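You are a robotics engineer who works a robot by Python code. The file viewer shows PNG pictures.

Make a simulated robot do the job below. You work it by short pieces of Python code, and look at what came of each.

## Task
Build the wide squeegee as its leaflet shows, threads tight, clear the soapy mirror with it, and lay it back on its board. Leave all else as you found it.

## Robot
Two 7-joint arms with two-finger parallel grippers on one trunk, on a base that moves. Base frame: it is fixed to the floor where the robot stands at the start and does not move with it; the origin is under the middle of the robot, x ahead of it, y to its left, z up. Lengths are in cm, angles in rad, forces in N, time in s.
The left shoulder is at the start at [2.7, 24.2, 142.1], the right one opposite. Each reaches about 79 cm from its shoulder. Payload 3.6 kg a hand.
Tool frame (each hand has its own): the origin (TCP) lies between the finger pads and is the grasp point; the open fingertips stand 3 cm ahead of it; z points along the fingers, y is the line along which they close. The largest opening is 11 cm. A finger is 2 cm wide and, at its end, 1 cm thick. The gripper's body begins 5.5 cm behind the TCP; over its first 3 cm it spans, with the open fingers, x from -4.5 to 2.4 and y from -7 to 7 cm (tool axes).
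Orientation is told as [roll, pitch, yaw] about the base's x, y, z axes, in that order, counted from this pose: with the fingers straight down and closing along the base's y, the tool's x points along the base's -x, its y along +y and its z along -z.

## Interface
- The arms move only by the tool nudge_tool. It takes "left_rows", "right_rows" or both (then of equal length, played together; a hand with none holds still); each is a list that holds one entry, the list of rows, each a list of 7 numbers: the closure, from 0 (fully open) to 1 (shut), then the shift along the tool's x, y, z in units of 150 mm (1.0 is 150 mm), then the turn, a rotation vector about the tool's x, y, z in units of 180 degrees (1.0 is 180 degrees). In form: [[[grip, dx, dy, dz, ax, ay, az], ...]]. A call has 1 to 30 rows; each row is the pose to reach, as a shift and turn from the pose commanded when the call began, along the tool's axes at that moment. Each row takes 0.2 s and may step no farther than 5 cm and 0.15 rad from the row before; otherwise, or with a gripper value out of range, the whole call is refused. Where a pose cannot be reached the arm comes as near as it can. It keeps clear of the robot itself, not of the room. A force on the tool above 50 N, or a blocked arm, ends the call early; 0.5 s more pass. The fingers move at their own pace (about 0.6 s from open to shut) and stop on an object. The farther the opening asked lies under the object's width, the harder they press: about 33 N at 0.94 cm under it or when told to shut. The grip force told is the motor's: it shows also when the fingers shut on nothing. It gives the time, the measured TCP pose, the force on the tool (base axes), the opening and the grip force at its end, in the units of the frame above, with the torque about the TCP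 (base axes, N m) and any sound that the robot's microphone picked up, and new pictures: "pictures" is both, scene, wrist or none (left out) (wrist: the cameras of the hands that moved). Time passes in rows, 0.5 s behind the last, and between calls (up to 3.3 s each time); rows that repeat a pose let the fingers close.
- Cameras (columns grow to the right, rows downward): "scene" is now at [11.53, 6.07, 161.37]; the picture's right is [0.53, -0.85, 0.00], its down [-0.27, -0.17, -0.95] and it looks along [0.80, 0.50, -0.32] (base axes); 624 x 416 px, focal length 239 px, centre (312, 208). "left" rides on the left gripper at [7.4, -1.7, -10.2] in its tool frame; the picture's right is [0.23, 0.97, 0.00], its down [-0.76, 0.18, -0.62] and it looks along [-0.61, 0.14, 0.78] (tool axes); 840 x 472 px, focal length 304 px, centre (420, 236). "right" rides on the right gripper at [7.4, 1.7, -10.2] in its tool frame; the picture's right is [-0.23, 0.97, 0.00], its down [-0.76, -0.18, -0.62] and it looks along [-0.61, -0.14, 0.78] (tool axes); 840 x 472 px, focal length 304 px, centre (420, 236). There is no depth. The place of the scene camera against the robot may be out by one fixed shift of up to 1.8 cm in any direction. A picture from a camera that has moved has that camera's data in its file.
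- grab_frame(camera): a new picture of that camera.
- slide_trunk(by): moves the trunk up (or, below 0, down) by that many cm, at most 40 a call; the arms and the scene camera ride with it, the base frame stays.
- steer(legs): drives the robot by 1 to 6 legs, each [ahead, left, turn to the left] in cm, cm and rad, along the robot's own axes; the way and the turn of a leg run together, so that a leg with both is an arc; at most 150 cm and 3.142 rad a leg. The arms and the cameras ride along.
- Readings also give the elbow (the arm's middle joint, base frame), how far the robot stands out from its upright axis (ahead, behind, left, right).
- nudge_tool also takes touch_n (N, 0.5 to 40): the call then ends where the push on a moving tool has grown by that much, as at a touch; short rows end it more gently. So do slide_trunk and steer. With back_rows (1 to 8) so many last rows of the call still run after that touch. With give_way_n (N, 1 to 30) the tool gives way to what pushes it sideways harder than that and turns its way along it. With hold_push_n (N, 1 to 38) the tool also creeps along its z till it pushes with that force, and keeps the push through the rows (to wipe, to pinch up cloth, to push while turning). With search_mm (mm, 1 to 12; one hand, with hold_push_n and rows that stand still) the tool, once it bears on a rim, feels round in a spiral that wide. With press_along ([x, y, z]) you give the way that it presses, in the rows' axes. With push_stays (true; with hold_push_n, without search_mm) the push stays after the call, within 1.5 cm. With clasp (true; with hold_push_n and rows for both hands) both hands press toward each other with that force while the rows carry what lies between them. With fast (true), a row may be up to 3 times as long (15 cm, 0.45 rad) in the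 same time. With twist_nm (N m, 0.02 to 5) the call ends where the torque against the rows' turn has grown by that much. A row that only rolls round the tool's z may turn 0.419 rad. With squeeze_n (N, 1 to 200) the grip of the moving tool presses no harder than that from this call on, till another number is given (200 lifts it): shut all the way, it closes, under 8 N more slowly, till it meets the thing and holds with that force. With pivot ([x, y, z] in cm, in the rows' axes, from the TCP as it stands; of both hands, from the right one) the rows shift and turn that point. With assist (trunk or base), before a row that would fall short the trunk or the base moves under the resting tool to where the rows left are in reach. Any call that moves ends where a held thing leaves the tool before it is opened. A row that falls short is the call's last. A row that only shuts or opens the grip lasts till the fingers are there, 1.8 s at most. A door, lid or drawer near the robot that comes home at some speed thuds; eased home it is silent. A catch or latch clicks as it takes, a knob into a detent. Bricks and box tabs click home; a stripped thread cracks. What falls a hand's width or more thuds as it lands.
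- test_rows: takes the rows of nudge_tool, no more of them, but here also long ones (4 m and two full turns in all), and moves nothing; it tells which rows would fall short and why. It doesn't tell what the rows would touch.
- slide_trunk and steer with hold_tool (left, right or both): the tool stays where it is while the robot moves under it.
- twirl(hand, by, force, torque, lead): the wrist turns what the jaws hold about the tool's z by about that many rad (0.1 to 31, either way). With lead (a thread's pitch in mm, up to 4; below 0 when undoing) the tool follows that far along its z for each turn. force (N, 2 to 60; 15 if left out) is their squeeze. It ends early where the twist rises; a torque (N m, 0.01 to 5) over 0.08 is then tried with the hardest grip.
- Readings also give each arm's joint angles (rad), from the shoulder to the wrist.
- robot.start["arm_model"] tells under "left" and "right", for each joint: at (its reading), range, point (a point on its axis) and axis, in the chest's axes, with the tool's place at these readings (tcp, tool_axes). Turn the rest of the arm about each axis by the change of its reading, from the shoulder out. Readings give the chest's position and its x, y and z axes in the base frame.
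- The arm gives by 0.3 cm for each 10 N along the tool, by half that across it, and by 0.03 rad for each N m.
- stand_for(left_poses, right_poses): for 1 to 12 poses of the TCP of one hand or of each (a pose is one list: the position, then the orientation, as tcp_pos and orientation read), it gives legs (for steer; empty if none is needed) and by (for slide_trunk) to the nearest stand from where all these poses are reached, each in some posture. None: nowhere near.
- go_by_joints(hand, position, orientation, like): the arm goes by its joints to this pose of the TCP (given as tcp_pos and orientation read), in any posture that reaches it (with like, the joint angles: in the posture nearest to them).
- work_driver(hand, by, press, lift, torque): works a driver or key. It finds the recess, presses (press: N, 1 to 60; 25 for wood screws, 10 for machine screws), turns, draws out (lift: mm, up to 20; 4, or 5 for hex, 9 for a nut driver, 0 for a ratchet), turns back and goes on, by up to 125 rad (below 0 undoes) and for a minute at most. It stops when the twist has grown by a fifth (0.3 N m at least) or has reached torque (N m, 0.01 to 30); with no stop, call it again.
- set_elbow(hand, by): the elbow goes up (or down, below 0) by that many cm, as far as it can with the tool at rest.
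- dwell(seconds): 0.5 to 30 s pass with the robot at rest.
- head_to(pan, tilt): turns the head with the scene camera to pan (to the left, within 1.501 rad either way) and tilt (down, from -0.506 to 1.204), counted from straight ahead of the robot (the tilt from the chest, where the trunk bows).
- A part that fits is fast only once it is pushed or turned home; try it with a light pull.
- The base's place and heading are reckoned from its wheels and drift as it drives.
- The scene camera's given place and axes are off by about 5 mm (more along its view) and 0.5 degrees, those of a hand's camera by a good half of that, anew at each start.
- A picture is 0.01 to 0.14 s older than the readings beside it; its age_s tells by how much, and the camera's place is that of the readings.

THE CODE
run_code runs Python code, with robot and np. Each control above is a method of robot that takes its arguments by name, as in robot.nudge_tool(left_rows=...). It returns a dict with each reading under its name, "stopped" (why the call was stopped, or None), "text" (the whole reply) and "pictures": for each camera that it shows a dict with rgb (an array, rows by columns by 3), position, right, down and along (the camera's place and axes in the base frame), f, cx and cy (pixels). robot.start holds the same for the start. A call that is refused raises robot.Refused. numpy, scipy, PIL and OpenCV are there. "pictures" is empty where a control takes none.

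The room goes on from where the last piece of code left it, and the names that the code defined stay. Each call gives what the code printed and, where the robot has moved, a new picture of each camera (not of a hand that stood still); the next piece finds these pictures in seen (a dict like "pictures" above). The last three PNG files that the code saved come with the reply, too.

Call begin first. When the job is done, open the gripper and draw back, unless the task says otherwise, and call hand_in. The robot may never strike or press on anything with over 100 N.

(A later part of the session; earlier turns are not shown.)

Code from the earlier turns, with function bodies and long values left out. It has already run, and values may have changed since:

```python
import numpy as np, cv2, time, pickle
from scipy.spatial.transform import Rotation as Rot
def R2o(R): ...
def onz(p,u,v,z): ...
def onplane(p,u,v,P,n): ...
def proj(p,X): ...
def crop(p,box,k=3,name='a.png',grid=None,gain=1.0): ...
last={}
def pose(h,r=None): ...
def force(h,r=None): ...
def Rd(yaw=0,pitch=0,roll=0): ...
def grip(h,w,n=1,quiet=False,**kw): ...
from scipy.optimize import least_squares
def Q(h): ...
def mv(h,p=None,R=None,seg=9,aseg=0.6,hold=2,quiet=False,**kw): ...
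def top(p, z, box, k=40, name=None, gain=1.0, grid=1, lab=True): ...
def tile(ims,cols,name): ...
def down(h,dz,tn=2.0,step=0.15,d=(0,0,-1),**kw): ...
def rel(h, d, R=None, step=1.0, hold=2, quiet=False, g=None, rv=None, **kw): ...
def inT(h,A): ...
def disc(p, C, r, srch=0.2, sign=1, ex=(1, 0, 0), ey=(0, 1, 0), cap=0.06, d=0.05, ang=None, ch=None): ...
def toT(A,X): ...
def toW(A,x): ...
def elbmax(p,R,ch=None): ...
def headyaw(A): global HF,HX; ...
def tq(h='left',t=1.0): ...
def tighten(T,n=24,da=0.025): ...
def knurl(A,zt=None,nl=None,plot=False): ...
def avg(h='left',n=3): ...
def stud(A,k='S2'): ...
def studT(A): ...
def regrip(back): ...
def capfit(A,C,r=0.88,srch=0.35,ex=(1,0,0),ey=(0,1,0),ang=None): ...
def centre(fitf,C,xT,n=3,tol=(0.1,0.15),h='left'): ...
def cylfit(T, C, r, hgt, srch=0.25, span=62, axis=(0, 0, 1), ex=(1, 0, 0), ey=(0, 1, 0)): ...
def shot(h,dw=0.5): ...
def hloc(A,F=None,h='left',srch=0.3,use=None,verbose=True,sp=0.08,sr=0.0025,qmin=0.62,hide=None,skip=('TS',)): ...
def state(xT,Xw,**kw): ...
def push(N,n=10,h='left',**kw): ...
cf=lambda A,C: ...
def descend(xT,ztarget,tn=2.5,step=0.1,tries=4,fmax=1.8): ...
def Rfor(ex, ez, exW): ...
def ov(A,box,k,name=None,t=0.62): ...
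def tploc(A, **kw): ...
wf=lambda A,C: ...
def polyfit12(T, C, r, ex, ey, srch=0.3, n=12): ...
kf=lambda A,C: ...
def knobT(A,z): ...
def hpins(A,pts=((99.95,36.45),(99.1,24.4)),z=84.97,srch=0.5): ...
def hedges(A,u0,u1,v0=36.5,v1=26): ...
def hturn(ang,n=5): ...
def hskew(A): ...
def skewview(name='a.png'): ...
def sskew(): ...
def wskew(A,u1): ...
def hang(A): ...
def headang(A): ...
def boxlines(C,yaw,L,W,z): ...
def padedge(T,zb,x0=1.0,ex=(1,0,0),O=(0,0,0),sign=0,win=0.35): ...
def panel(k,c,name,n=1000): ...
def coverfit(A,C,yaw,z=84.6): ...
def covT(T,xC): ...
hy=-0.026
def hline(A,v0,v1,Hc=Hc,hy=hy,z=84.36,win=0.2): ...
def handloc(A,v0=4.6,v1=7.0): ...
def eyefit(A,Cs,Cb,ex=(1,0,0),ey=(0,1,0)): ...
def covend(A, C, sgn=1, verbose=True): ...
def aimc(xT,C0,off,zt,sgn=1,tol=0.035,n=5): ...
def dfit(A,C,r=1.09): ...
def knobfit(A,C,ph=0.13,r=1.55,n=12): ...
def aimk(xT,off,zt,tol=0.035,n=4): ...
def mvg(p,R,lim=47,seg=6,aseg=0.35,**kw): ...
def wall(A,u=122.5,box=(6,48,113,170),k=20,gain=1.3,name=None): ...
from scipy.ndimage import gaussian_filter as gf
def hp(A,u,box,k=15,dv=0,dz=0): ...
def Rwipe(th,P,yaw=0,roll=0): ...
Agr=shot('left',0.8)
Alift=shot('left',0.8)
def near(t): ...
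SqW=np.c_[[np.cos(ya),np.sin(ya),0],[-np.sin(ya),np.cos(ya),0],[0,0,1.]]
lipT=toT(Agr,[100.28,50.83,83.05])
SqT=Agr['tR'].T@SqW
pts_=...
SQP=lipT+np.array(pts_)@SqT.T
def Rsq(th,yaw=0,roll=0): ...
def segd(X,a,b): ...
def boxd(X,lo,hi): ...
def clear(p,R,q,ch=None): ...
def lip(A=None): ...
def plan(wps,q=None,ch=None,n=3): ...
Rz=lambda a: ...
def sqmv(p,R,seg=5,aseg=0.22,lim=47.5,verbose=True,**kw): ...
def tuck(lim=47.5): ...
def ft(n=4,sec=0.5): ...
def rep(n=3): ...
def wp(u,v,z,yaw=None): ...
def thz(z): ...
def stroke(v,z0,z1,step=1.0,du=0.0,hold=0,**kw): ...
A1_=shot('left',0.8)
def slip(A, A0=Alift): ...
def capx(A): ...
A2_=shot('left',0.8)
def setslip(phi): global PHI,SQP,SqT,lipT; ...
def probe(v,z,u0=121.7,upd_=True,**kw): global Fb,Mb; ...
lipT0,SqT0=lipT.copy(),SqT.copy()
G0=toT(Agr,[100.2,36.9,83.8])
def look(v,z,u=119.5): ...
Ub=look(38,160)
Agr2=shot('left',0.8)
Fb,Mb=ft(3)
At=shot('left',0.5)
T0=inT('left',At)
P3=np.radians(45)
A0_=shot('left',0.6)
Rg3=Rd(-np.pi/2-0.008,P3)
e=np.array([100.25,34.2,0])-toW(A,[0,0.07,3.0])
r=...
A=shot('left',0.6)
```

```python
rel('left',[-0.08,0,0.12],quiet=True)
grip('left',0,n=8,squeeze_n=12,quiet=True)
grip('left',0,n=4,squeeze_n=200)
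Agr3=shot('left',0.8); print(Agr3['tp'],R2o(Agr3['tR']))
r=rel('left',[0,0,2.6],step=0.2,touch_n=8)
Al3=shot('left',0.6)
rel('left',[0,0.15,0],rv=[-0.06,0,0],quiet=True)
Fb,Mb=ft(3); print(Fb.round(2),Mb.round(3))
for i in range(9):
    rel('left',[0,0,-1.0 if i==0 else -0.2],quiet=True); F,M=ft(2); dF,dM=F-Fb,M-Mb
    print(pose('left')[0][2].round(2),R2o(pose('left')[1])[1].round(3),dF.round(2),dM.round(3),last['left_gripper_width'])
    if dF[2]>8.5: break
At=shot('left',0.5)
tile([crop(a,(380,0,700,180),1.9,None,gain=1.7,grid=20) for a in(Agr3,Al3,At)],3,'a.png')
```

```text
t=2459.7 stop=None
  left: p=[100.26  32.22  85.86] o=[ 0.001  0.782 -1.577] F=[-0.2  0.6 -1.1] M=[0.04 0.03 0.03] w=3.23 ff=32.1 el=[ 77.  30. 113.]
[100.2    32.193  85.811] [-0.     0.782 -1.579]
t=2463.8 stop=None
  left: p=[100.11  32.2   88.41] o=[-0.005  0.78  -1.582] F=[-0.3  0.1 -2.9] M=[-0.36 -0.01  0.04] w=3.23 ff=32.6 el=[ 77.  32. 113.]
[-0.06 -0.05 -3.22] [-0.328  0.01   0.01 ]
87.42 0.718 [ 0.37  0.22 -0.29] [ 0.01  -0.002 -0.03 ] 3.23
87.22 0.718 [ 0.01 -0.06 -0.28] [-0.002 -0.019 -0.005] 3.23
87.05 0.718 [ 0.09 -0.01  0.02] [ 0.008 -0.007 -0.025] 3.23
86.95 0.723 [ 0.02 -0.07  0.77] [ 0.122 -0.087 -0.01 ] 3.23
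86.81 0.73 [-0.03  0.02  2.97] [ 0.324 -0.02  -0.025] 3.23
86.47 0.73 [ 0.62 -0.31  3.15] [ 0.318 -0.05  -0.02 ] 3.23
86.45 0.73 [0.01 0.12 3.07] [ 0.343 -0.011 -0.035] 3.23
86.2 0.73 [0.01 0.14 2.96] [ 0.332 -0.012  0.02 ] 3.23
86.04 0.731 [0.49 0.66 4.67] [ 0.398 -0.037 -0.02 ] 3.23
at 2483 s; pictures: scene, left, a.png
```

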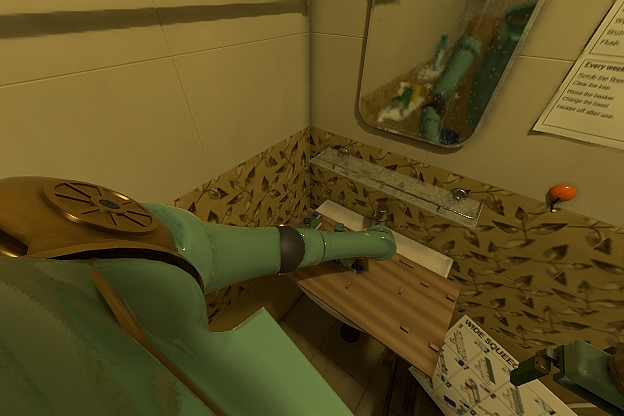

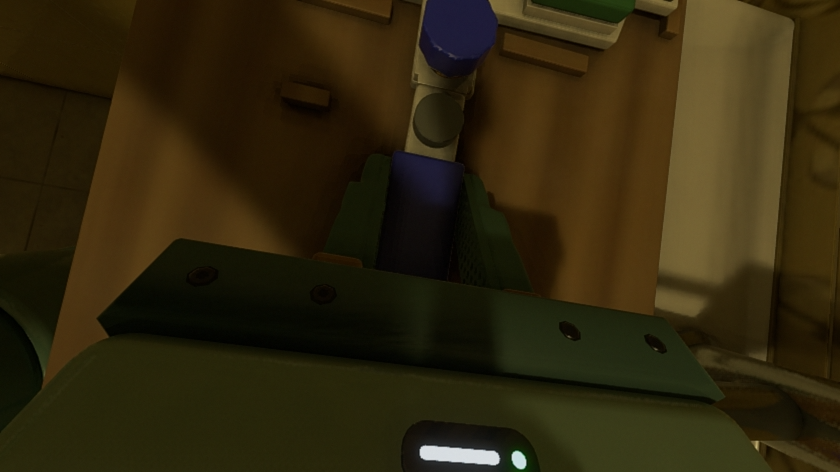

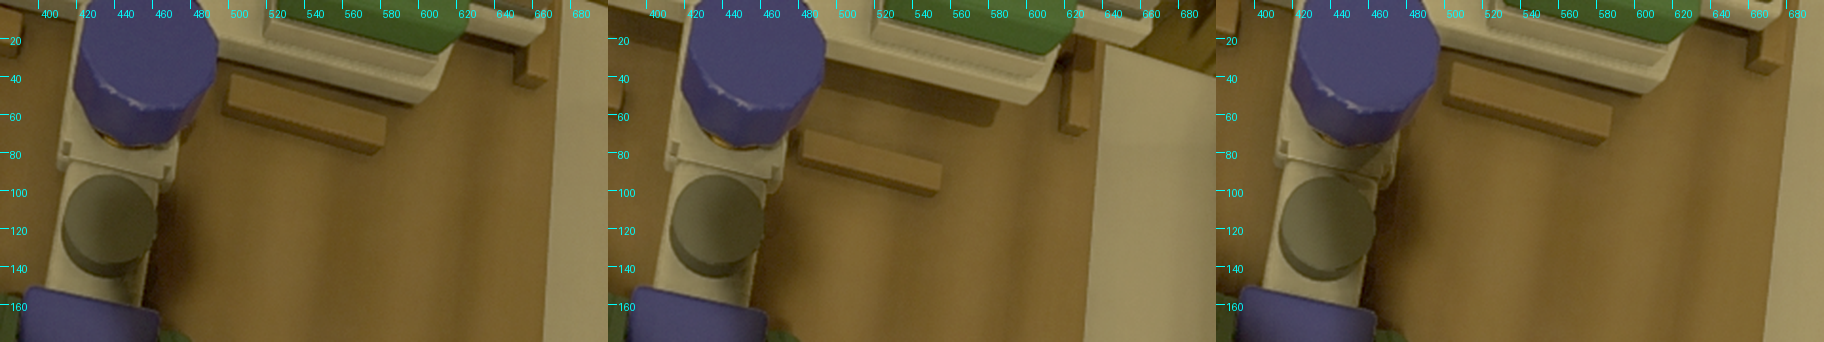

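```python
print('last heard',last.get('heard'))
for i in range(3):
    r=rel('left',[0,0,0.25],quiet=True); F,M=ft(2); print(pose('left')[0][2].round(2),F.round(2),M.round(3),r.get('heard'))
A=shot('left',0.5)
tile([crop(a,(380,0,700,280),1.9,None,gain=1.7,grid=20) for a in(Agr3,At,A)],3,'a.png')
```

```text
last heard pop
86.15 [ 0.22  0.16 -0.27] [-0.015  0.016  0.035] None
86.45 [-0.36 -0.02 -0.34] [-0.01   0.015  0.   ] None
86.65 [-0.21 -0.06 -0.5 ] [ 0.006 -0.013  0.015] None
at 2488 s; pictures: scene, left, a.png
```

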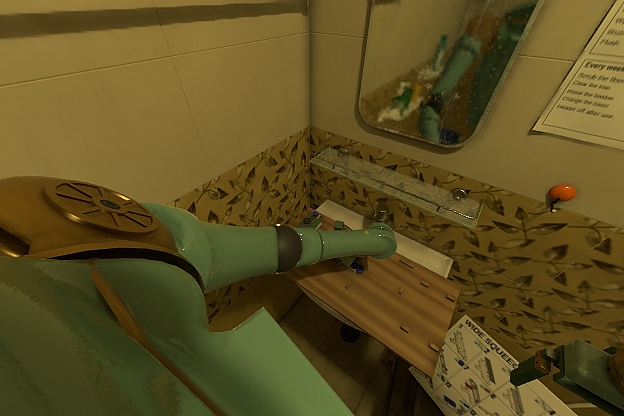

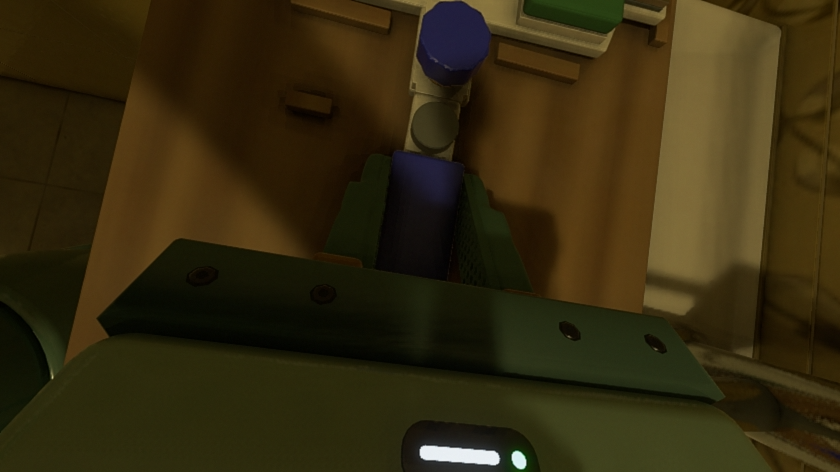

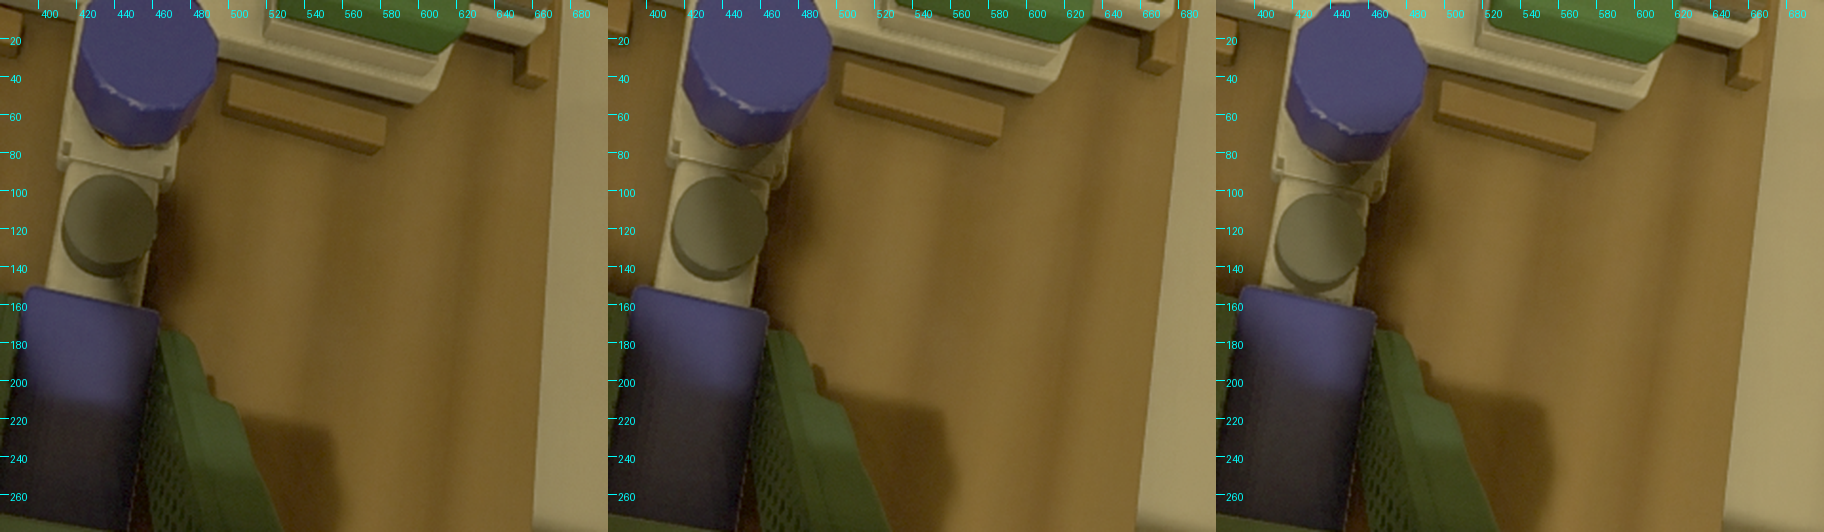

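```python
rel('left',[0,-0.1,0],rv=[0.06,0,0],quiet=True)
def tdisc(A,C):
    f=disc(A,C,1.09,0.4,sign=-1,cap=0.05,d=0.07,ang=np.linspace(0.15,np.pi-0.15,24)); return f['C'],f['q']
D3,q=tdisc(Agr3,[100.2,37.1,85.15]); print(D3,q); offG=Agr3['tp']-D3
for i in range(3):
    A=shot('left',0.6); D,q=tdisc(A,D3); e=D+offG-A['tp']; rv=Rot.from_matrix(Agr3['tR']@A['tR'].T).as_rotvec(); print(D,q,e.round(2),rv.round(3))
    if np.abs(e[:2]).max()<0.06 and np.abs(rv).max()<0.006: break
    rel('left',[e[0],e[1],0],rv=rv,quiet=True)
tile([top(a,85.15,(96,104,31,43),70,None,gain=1.7) for a in(Agr3,A)],2,'a.png')
```

```text
[100.27   37.115  85.15 ] 0.8858753326992431
[100.37   37.025  85.15 ] 0.8282334008994513 [ 0.03 -0.09 -0.84] [-0.003 -0.001  0.001]
[100.365  37.025  85.15 ] 0.7926140067814097 [ 0.02 -0.09 -0.84] [-0.003 -0.001  0.001]
[100.365  36.985  85.15 ] 0.8394469504421961 [-0.02  0.06 -0.84] [-0.003 -0.001 -0.006]
at 2493 s; pictures: scene, a.png
```

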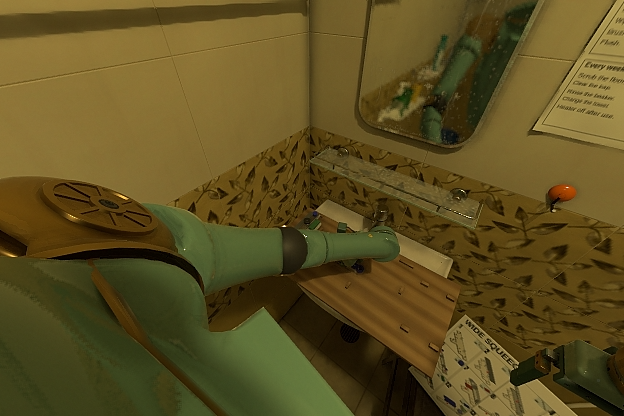

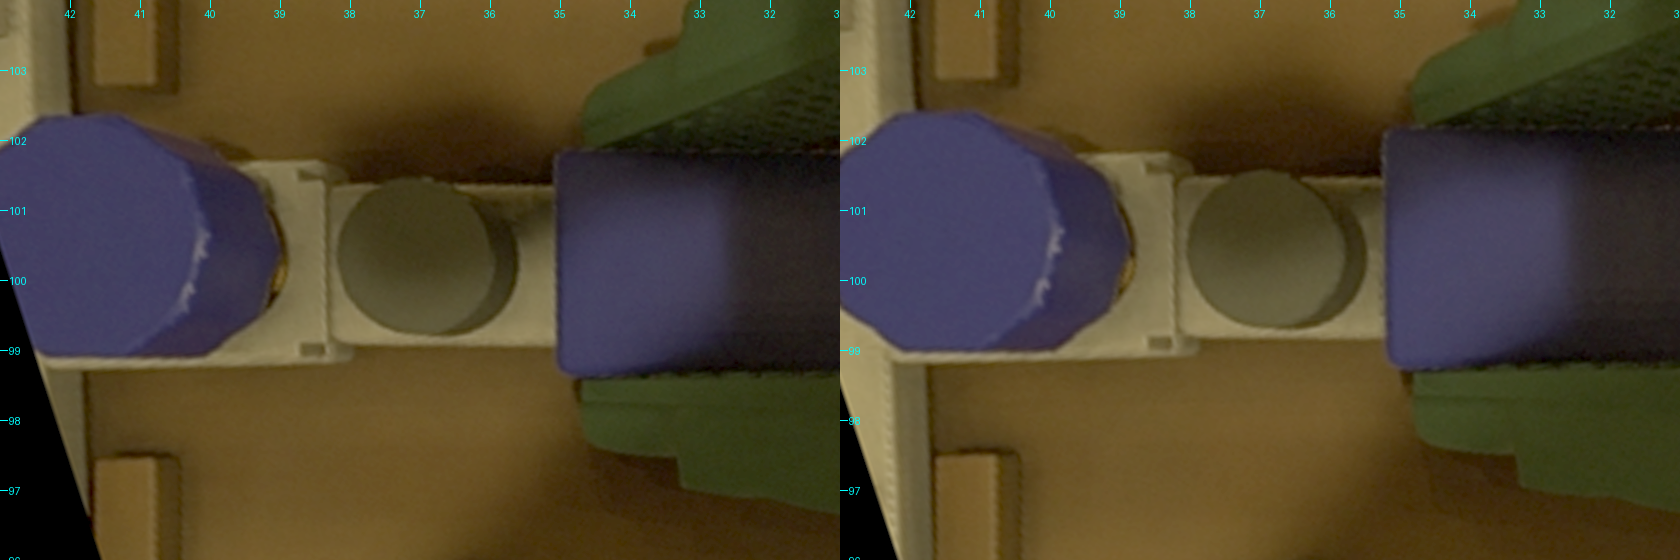

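```python
r=down('left',1.0,tn=3,step=0.1)
pr=pose('left')[1].T@np.array([0,0,-1.])
r=push(15,12,press_along=[float(x) for x in pr])
A=shot('left',0.6); D,q=tdisc(A,D3); print((D+offG-A['tp']).round(2),R2o(A['tR']))
tile([top(a,85.15,(96,104,31,43),70,None,gain=1.7) for a in(Agr3,A)],2,'a.png')
```

```text
t=2495.8 stop=stopped in row 10 (left hand): the force on the tool changed by as much as was asked; the commanded pose now lies on the row's line, as far along as the tool got heard=snap
  left: p=[100.41  31.94  85.83] o=[ 0.002  0.783 -1.577] F=[-0.8  0.5  2.5] M=[0.   0.   0.01] w=3.23 ff=32.7 el=[ 77.  30. 113.]
t=2498.3 stop=None
  left: p=[100.44  31.9   85.82] o=[ 0.006  0.783 -1.577] F=[-2.4  3.2 15.1] M=[0.1  0.24 0.12] w=3.23 ff=31.7 el=[ 77.  30. 113.]
  right: p=[ 84.89 -16.18 106.04] o=[ 0.     0.002 -0.   ] F=[-0.3 -1.  -0.7] M=[-0.03  0.   -0.03] w=10.59 ff=0.0 el=[ 72. -40. 134.]
left joints allow a turn about the tool's z of: [2.793, -3.665]
[-0.    0.03 -0.03] [ 0.003  0.783 -1.578]
at 2499 s; pictures: scene, left, a.png
```

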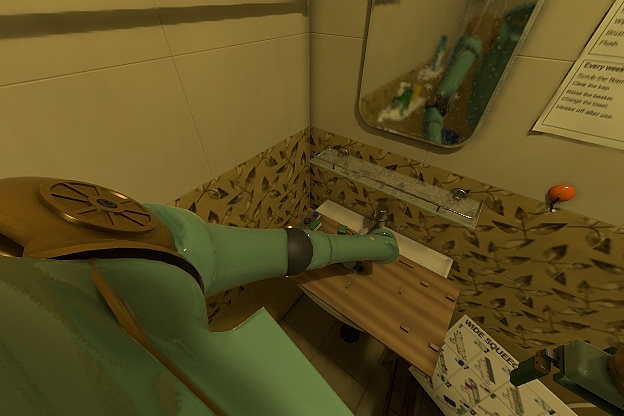

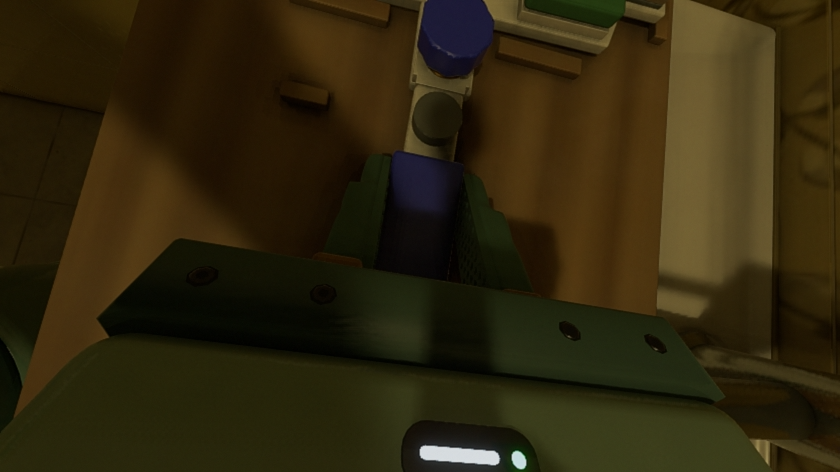

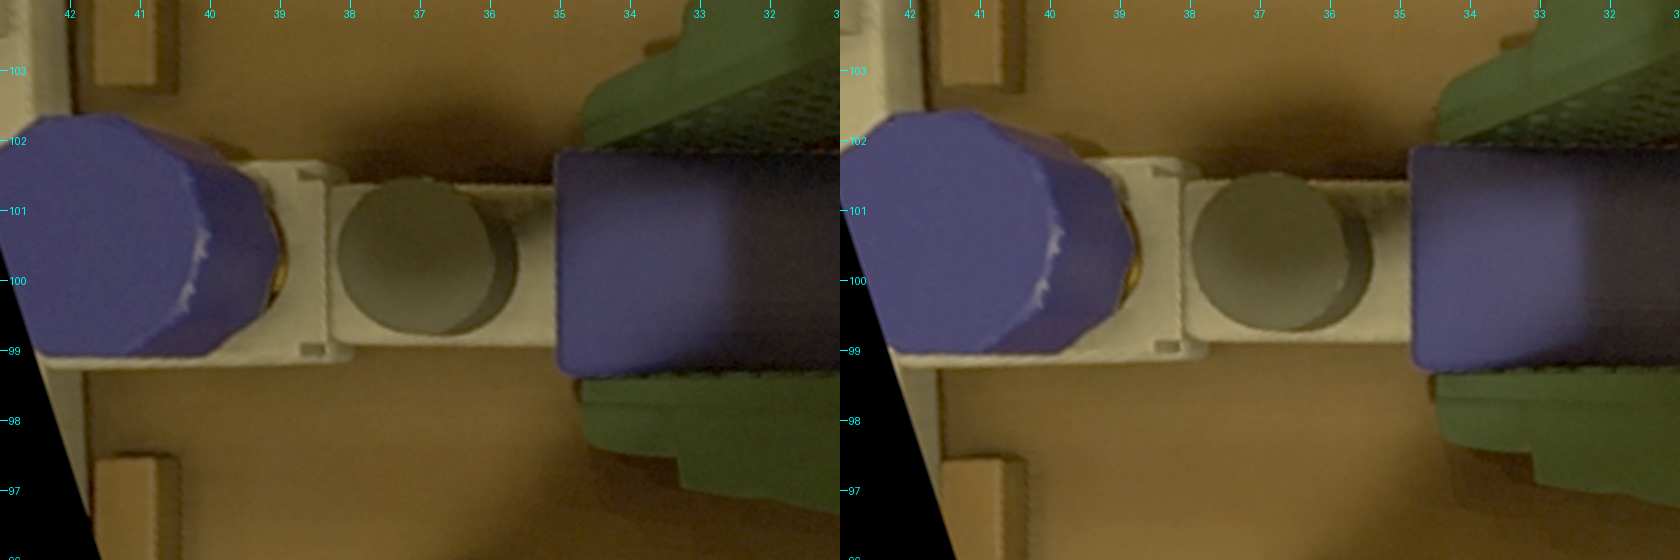

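```python
r=rel('left',[0.02,0.03,0.27],quiet=True); print(force('left').round(1),r.get('heard'))
r=grip('left',4.6,quiet=True); print(r.get('heard'))
r=rel('left',[0,0,3.5],quiet=True); print(r.get('heard'))
Rg=Rd(-np.pi/2-0.008,np.radians(35))
D1,q=tdisc(Agr,[100.25,36.45,85.15]); off1=Agr['tp']-D1; print(D1,q,off1)
mv('left',np.array([100.35,36.95,85.15])+off1+np.array([0,0,3.0]),Rg,quiet=True,aseg=0.2)
A=shot('left',0.6); D,q=tdisc(A,[100.35,36.9,85.15]); print(D,q)
tile([top(A,85.1,(95,106,20,46),50,None,gain=1.7)],1,'a.png')
```

```text
[-0.5 -0.1  6.6] None
None
None
[100.635  36.67   85.15 ] 0.34028514114744784 [-0.526 -0.989  0.964]
[100.18   37.295  85.15 ] 0.5517185073279554
at 2504 s; pictures: scene, left, a.png
```

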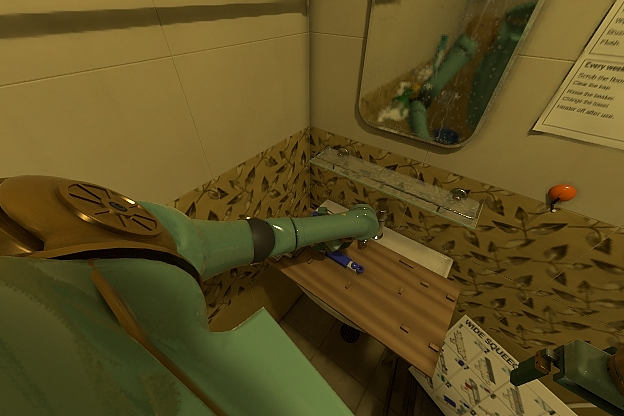

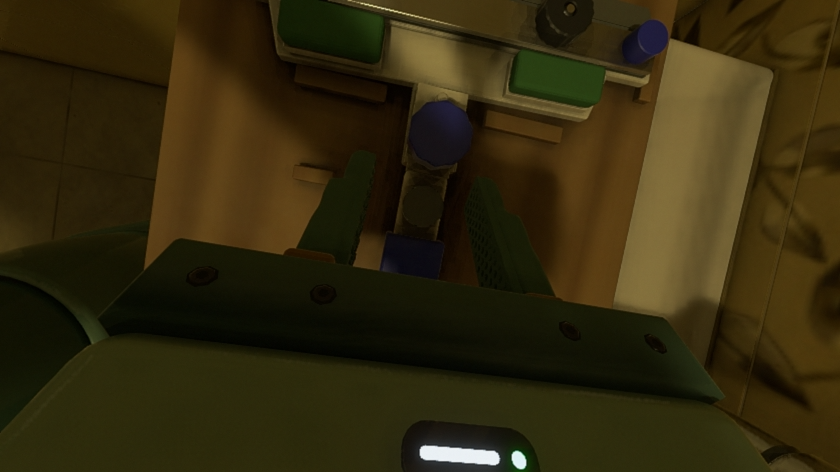

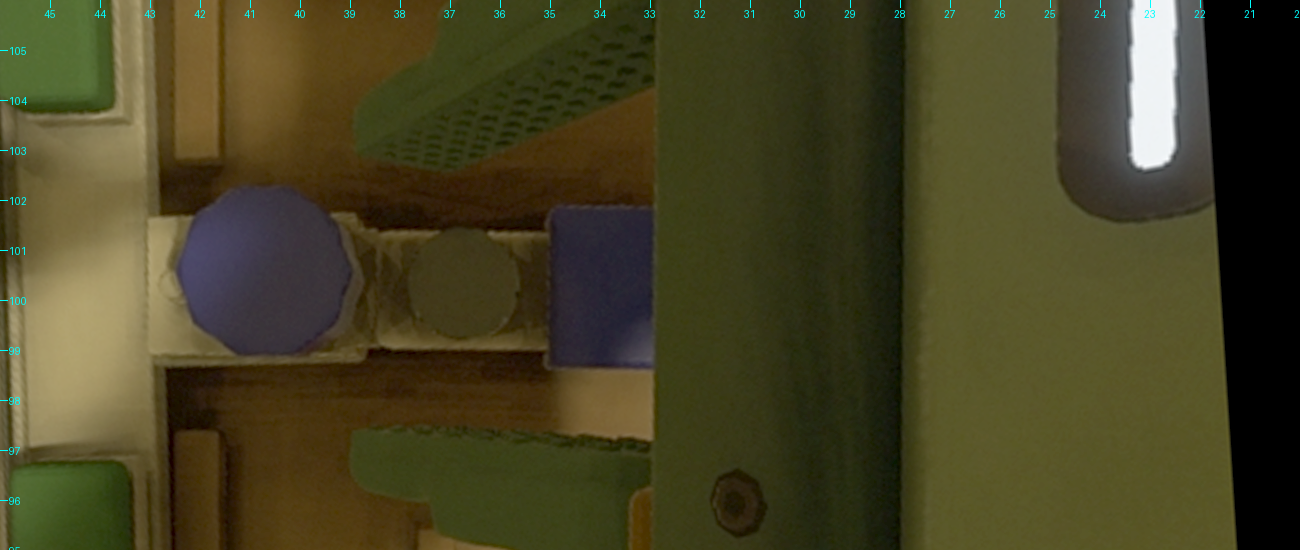

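```python
print(toW(Agr,[0,0.08,3.0]))
tgt=np.array([100.28,37.66,0])
e=tgt-toW(A,[0,0.08,3.0]); rel('left',[e[0],e[1],-1.3],rv=[0,0,-np.pi/2-0.003-R2o(A['tR'])[2]],quiet=True)
grip('left',3.9,quiet=True)
A=shot('left',0.5); e=tgt-toW(A,[0,0.08,3.0]); print(e); rel('left',[e[0],e[1],0],quiet=True)
r=down('left',1.3,tn=3,step=0.2)
if not r['stopped']: r=down('left',0.9,tn=2.5,step=0.1)
A=shot('left',0.6); print(toW(A,[0,0.08,3.0]),toW(A,[-1,0.08,3.0]),force('left').round(1))
tile([top(a,84.46,(96,104,32,43),80,None,gain=1.7) for a in(Agr,A)],2,'a.png')
```

```text
[100.247  37.395  83.654]
[  0.053   0.12  -85.32 ]
t=2508.7 stop=None
  left: p=[100.18  35.93  86.54] o=[-0.003  0.609 -1.574] F=[ 0.  -0.5  0.7] M=[-0.03  0.   -0.02] w=3.95 ff=0.0 el=[ 75.  36. 113.]
t=2510.7 stop=stopped in row 7 (left hand): the force on the tool changed by as much as was asked; the commanded pose now lies on the row's line, as far along as the tool got
  left: p=[100.32  36.02  85.95] o=[-0.001  0.61  -1.571] F=[0.  0.1 2.8] M=[0.01 0.01 0.01] w=3.92 ff=0.1 el=[ 75.  35. 113.]
[100.348  37.713  83.412] [100.346  36.892  82.84 ] [ 0.1 -0.3  1.4]
at 2511 s; pictures: scene, left, a.png
```

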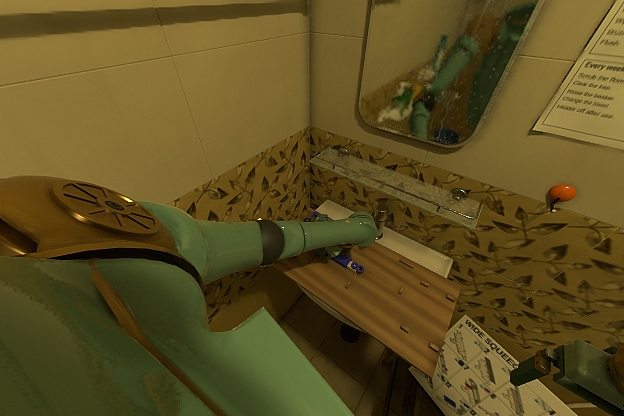

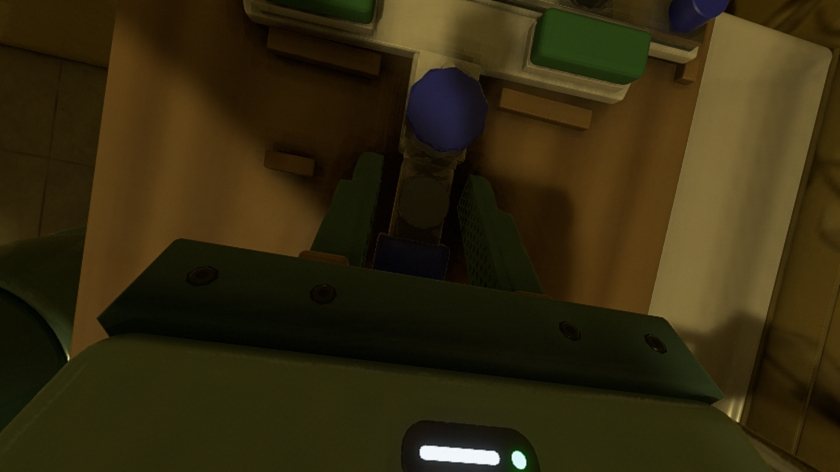

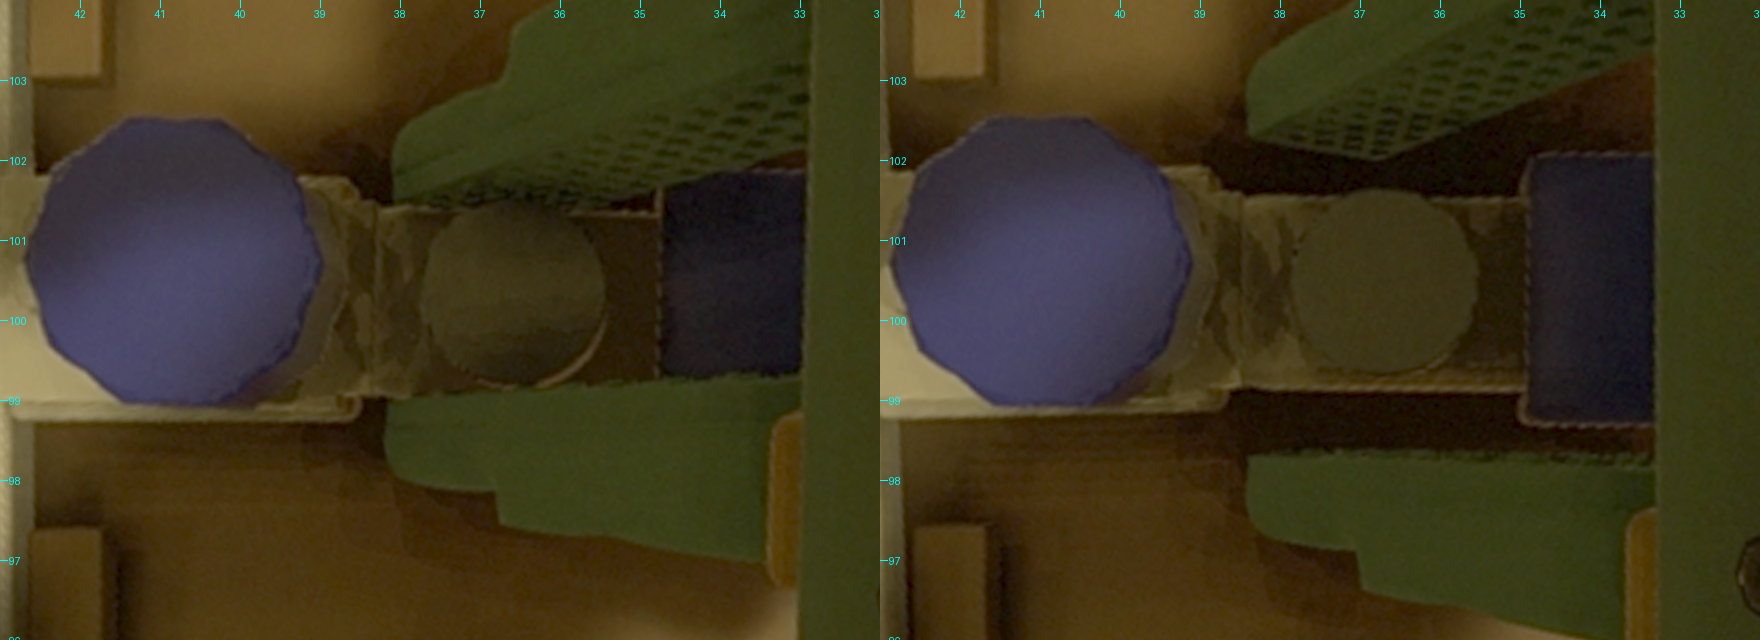

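```python
rel('left',[0,-0.05,0.08],quiet=True)
grip('left',0,n=8,squeeze_n=12,quiet=True)
grip('left',0,n=4,squeeze_n=200)
Agr4=shot('left',0.8); print(Agr4['tp'],R2o(Agr4['tR']))
r=rel('left',[0,0,1.0],step=0.15,touch_n=8)
if not r['stopped']: rel('left',[0,0,3.5],step=0.5)
Al4=shot('left',0.8); print(ft(2))
tile([crop(a,(590,0,730,115),4,None,gain=1.7,grid=10) for a in(Agr,Agr4,Al4)],3,'a.png')
tile([crop(a,(370,50,500,280),3.5,None,gain=1.9,grid=10) for a in(Agr,Agr4,Al4)],3,'b.png')
```

```text
t=2515.8 stop=None
  left: p=[100.24  36.06  86.01] o=[-0.003  0.61  -1.574] F=[-1.9 -1.2  1.2] M=[-0.03 -0.02 -0.01] w=2.32 ff=32.1 el=[ 75.  36. 112.]
[100.25   35.99   86.013] [-0.004  0.609 -1.576]
t=2518.8 stop=None
  left: p=[100.48  36.03  86.98] o=[-0.002  0.606 -1.573] F=[-0.1  0.8 -3.4] M=[-0.21 -0.05 -0.02] w=2.32 ff=31.7 el=[ 76.  36. 113.]
t=2520.7 stop=None
  left: p=[100.34  35.78  90.48] o=[-0.002  0.606 -1.573] F=[-0.3 -0.8 -3.2] M=[-0.17  0.01 -0.02] w=2.32 ff=32.4 el=[ 75.  37. 113.]
(array([ 0.026,  0.364, -3.145]), array([-0.201, -0.009, -0.025]))
at 2523 s; pictures: scene, left, a.png, b.png
```

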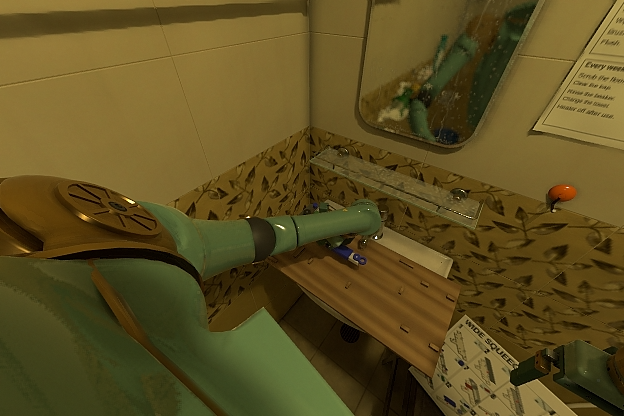

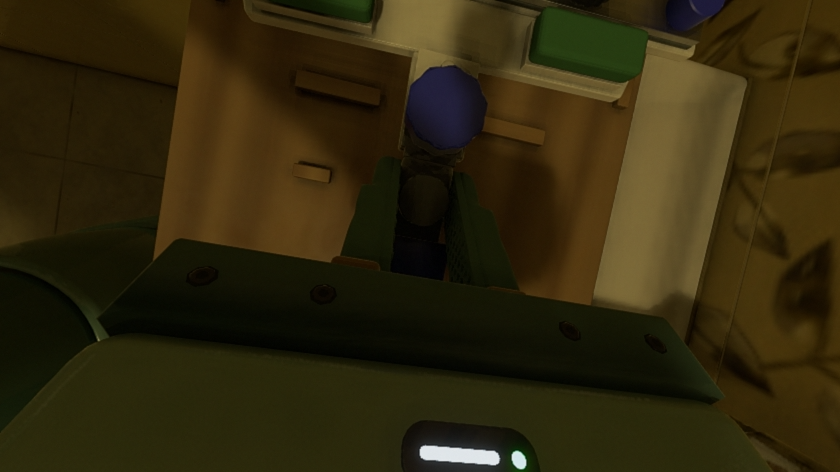

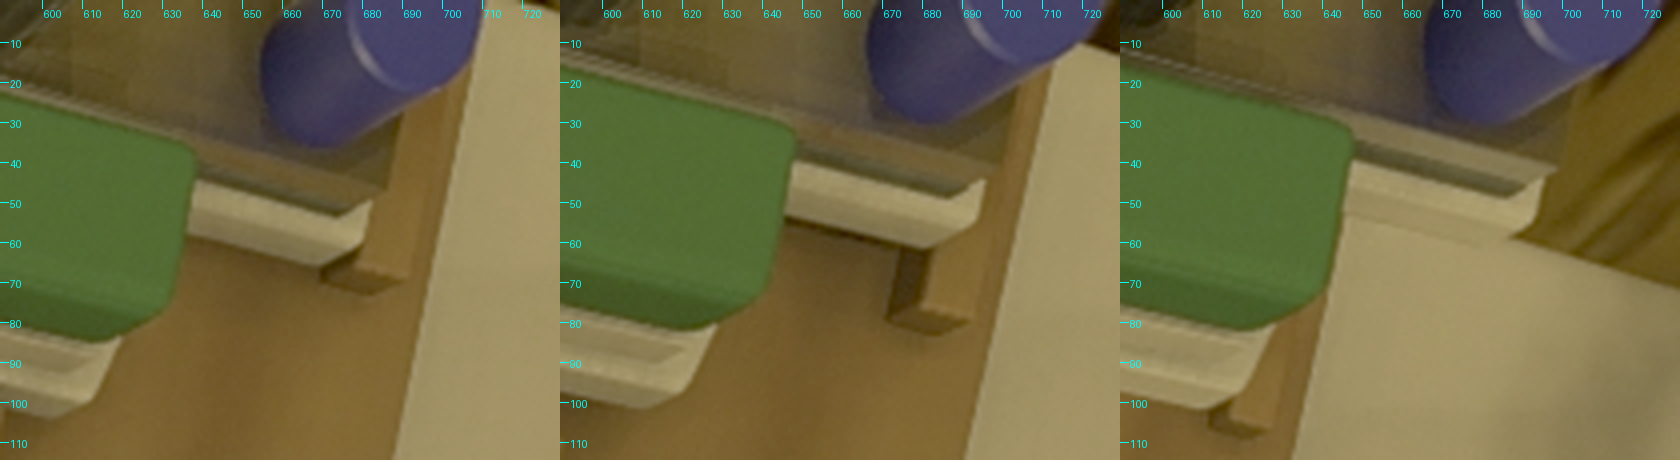

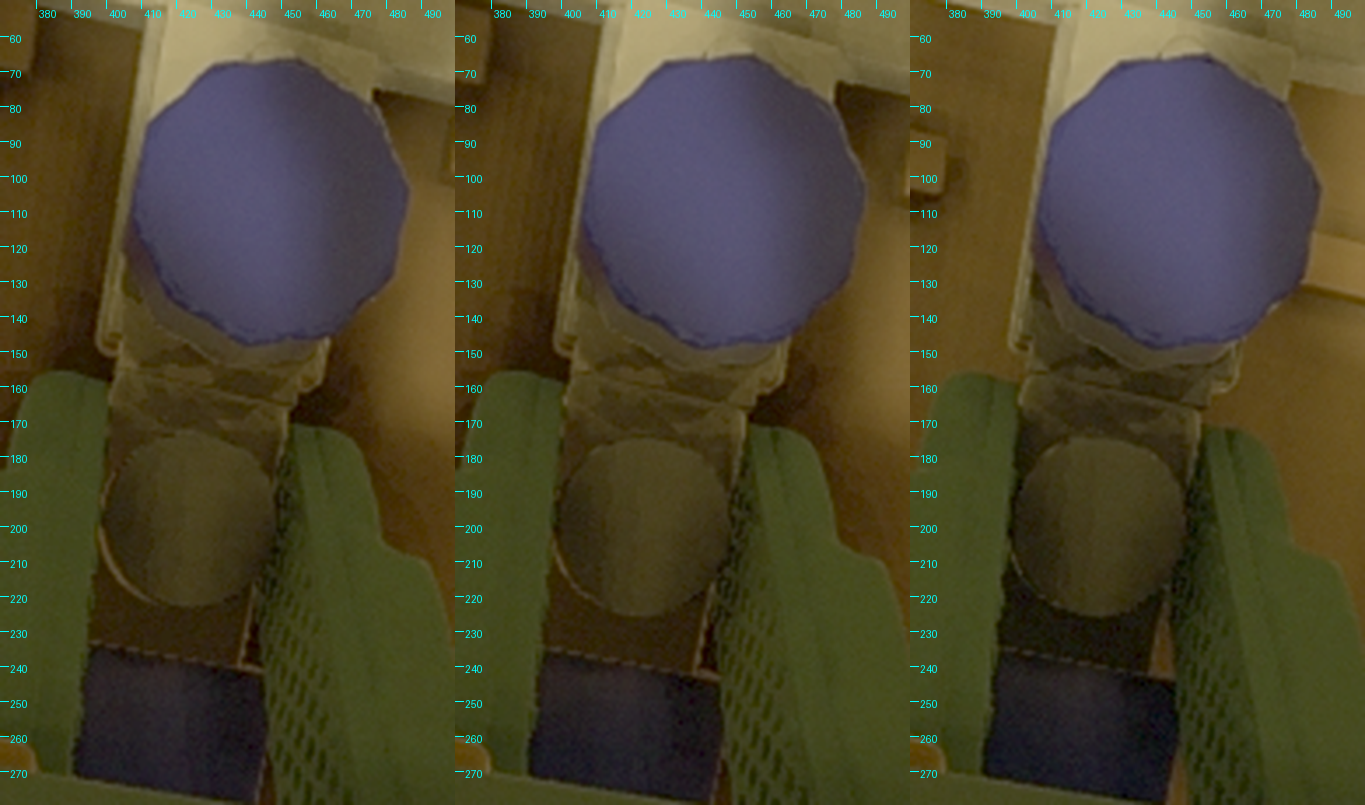

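```python
code='''
FE=[((372,21),85.1),((368,33),83.75),((336,14),85.1),((531,26),85.1),((528,62),85.1),((634,40),85.1),((630,72),85.1),((524,76),83.75),((668,34),84.5),((692,20),85.45),((410,88),86.4),((456,68),86.4),((484,104),86.4),((441,146),86.4),((415,54),83.7),((424,176),85.15),((420,222),85.15),((416,236),85.05),((612,96),83.7),((252,16),83.4)]
FX=np.array([toT(Agr,onz(Agr,u,v,z)) for (u,v),z in FE])
def feat(A):
    a=gf(A['rgb'].astype(np.float32),(0.7,0.7,0))+6; s=a.sum(-1); ch=np.stack([a[...,1]/s*6,a[...,2]/s*6,np.log(s)*0.5],-1)
    g=np.sqrt(np.sqrt((np.gradient(ch,axis=0)**2+np.gradient(ch,axis=1)**2).sum(-1))+0.004); return np.pad(g.astype(np.float32),40,mode='edge')
FA=feat(Agr)
def applyx(x,P): return G0_+(P-G0_)@Rot.from_rotvec(x[3:]).as_matrix().T+x[:3]
def inhand(A,x0,R_=7,w=9,verbose=True,sig=(0.15,0.03,0.15,0.02,0.2,0.02)):
    T=inT('left',A); B=feat(A); x=np.array(x0,float); xp=x.copy()
    for it in range(2):
        U=[];I=[]
        for i,((u,v),z) in enumerate(FE):
            pu,pv=np.round(proj(T,applyx(x,FX[i]))).astype(int)
            if pv<4 or pu>830: continue
            t=FA[v+40-w:v+41+w,u+40-w:u+41+w]; S_=cv2.matchTemplate(B[pv+40-w-R_:pv+41+w+R_,pu+40-w-R_:pu+41+w+R_],t,cv2.TM_CCOEFF_NORMED)
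            S_=cv2.resize(S_,None,fx=4,fy=4,interpolation=cv2.INTER_CUBIC); j,k=np.unravel_index(S_.argmax(),S_.shape)
            if S_.max()>0.5: U.append((pu+(k+.5)/4-.5-R_,pv+(j+.5)/4-.5-R_)); I.append(i)
        U=np.array(U); s=least_squares(lambda y:np.r_[(proj(T,applyx(y,FX[I]))-U).ravel()/0.6,(y-xp)/np.array(sig)],x,loss='cauchy',x_scale=np.array(sig)); x=s.x; R_=4
    res=np.linalg.norm(proj(T,applyx(x,FX[I]))-U,axis=1)
    if verbose: print('   inhand',x.round(3),'n',len(I),'inl',int((res<1.2).sum()))
    return x
def sethand(x):
    global lipT,SqT,SQP,XH,G0
    XH=np.array(x,float); lipT=applyx(XH,lipT0); SqT=Rot.from_rotvec(XH[3:]).as_matrix()@SqT0; SQP=lipT+np.array(pts_)@SqT.T; G0=G0_+XH[:3]
'''
G0_=G0.copy()
exec(code); open('h32.py','w').write(code)
for k,a,ph in(('Alift',Alift,0),('A1',A1_,0.02),('A2',A2_,0.06),('Ub',Ub,0.08),('Agr4',Agr4,0.03),('Al4',Al4,0.03)):
    print(k); x=inhand(a,[0,0,0,0,ph,0],R_=9)
```

```text
Alift
   inhand [ 0.001 -0.011 -0.019 -0.001 -0.002  0.   ] n 19 inl 16
A1
   inhand [ 0.008 -0.002  0.026 -0.006  0.015 -0.006] n 18 inl 9
A2
   inhand [ 0.017 -0.004 -0.018 -0.007  0.054 -0.005] n 19 inl 8
Ub
   inhand [ 0.017 -0.002 -0.018 -0.004  0.072 -0.004] n 17 inl 10
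Agr4
   inhand [ 0.067  0.01  -0.203 -0.024  0.013 -0.014] n 20 inl 17
Al4
   inhand [ 0.069  0.004 -0.217 -0.023  0.013 -0.014] n 18 inl 16
at 2523 s; pictures: none, as the robot has not moved
```

```python
sethand(x)
def overjig(h):
    Rb=SqW@SqT.T; return np.array([100.27,50.98,83.05+h])-Rb@lipT,Rb
ok=sqmv(*overjig(1.2),lim=52)
for i in range(3):
    A=shot('left',0.6); e=np.array([100.27,50.98,84.25])-lip(A); rv=Rot.from_matrix(SqW@SqT.T@A['tR'].T).as_rotvec(); print(e.round(2),rv.round(3))
    if np.abs(e[:2]).max()<0.06 and np.abs(rv).max()<0.004: break
    rel('left',[e[0]*0.8,e[1]*0.8,0],rv=rv*0.8,quiet=True)
tile([top(Agr,83.5,(88,114,35,50),36,None,gain=1.7),top(A,83.5,(88,114,35,50),36,None,gain=1.7),top(A,83.5+lip(A)[2]-83.05,(88,114,35,50),36,None,gain=1.7)],3,'a.png')
```

```text
[100.1  36.1  87.2] [ 0.65  0.44 -0.79  1.01  0.87 -1.96 -0.42] {'fore': 10.8, 'upper': 23.4, 'shelf': 17.8, 'tap': 5.7, 'wallL': 10.4, 'glass': 10.3, 'board': 1.3, 'bar': 63.4, 'elbv': 36.1, 'elbz': 112.5} [ 0.5 -0.4 -2.9]
[ 0.12 -0.18 -0.03] [-0.     0.    -0.002]
[-0.01 -0.12  0.02] [-0.     0.001 -0.002]
[-0.03 -0.04  0.01] [-0.     0.001 -0.002]
at 2528 s; pictures: scene, left, a.png
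```

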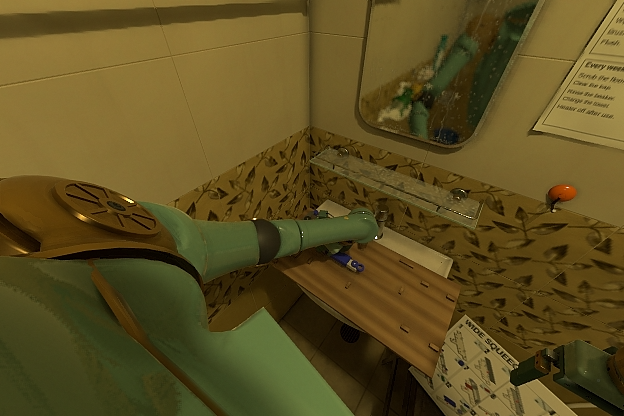

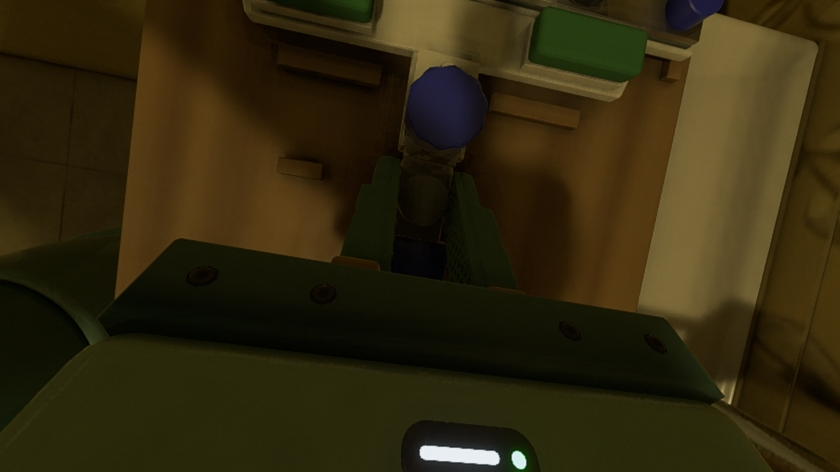

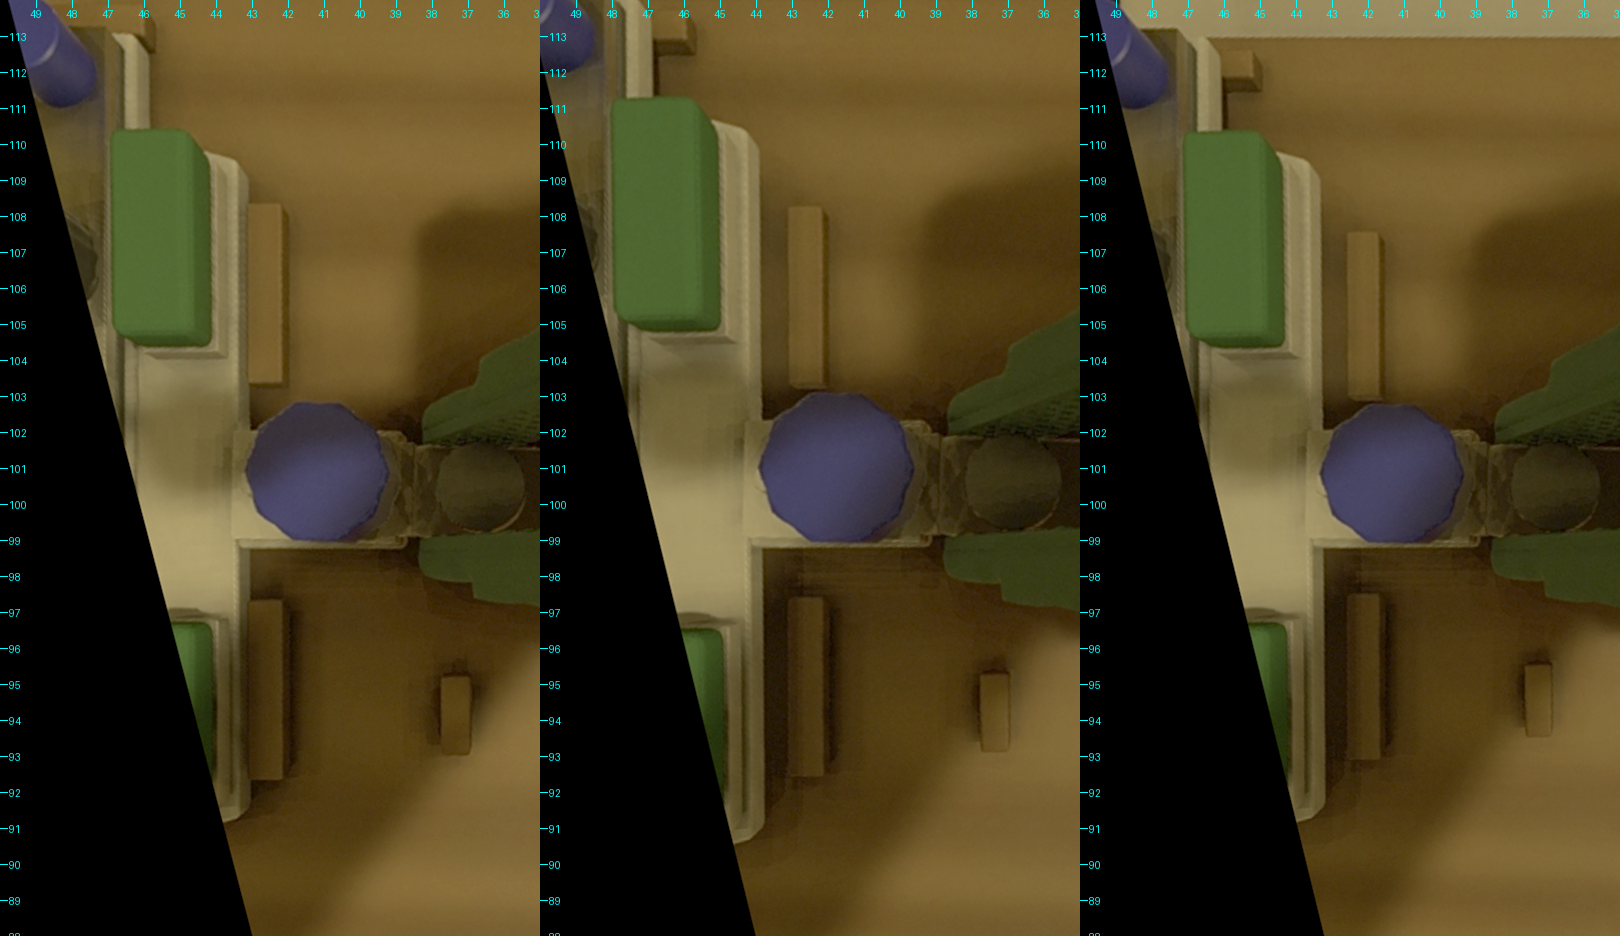

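```python
Fb,Mb=ft(3)
for i in range(4):
    r=down('left',1.5 if i==0 else 0.4,tn=2.5,step=0.1); F,M=ft(2); print(lip().round(2),(F-Fb).round(2),(M-Mb).round(3))
    if (F-Fb)[2]>2.3 or lip()[2]<82.8: break
grip('left',3.9,quiet=True)
rel('left',[0,0,0.8],quiet=True)
A=shot('left',0.6)
def onboard(A):
    # pose of the lying squeegee, as a shift and turn from its first place
    p0,R0_=Agr['tp'],Agr['tR']; Rr_=A['tR'].T@R0_; t=toT(A,toW(Agr,G0_))-G0_
    x=inhand(A,np.r_[t,Rot.from_matrix(Rr_).as_rotvec()],sig=(0.2,0.2,0.2,0.015,0.015,0.015))
    Gw=toW(A,G0_+x[:3]); Rw=A['tR']@Rot.from_rotvec(x[3:]).as_matrix()@R0_.T; return Gw-toW(Agr,G0_),Rot.from_matrix(Rw).as_rotvec()
print(onboard(A))
tile([top(Agr,83.5,(88,114,35,50),36,None,gain=1.7),top(A,83.5,(88,114,35,50),36,None,gain=1.7)],2,'a.png')
```

```text
t=2532.0 stop=stopped in row 12 (left hand): the force on the tool changed by as much as was asked; the commanded pose now lies on the row's line, as far along as the tool got
  left: p=[100.29  35.76  86.34] o=[-0.013  0.605 -1.602] F=[ 0.3 -0.6 -2.1] M=[ 0.01 -0.17  0.01] w=2.32 ff=31.9 el=[ 75.  36. 113.]
[100.43  50.99  83.6 ] [ 0.39 -0.03  2.53] [ 0.361 -0.326  0.015]
   inhand [-0.548  0.072  0.627 -0.04   0.029 -0.032] n 20 inl 14
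(array([0.052, 0.158, 0.026]), array([ 0.015, -0.02 ,  0.007]))
at 2535 s; pictures: scene, left, a.png
```

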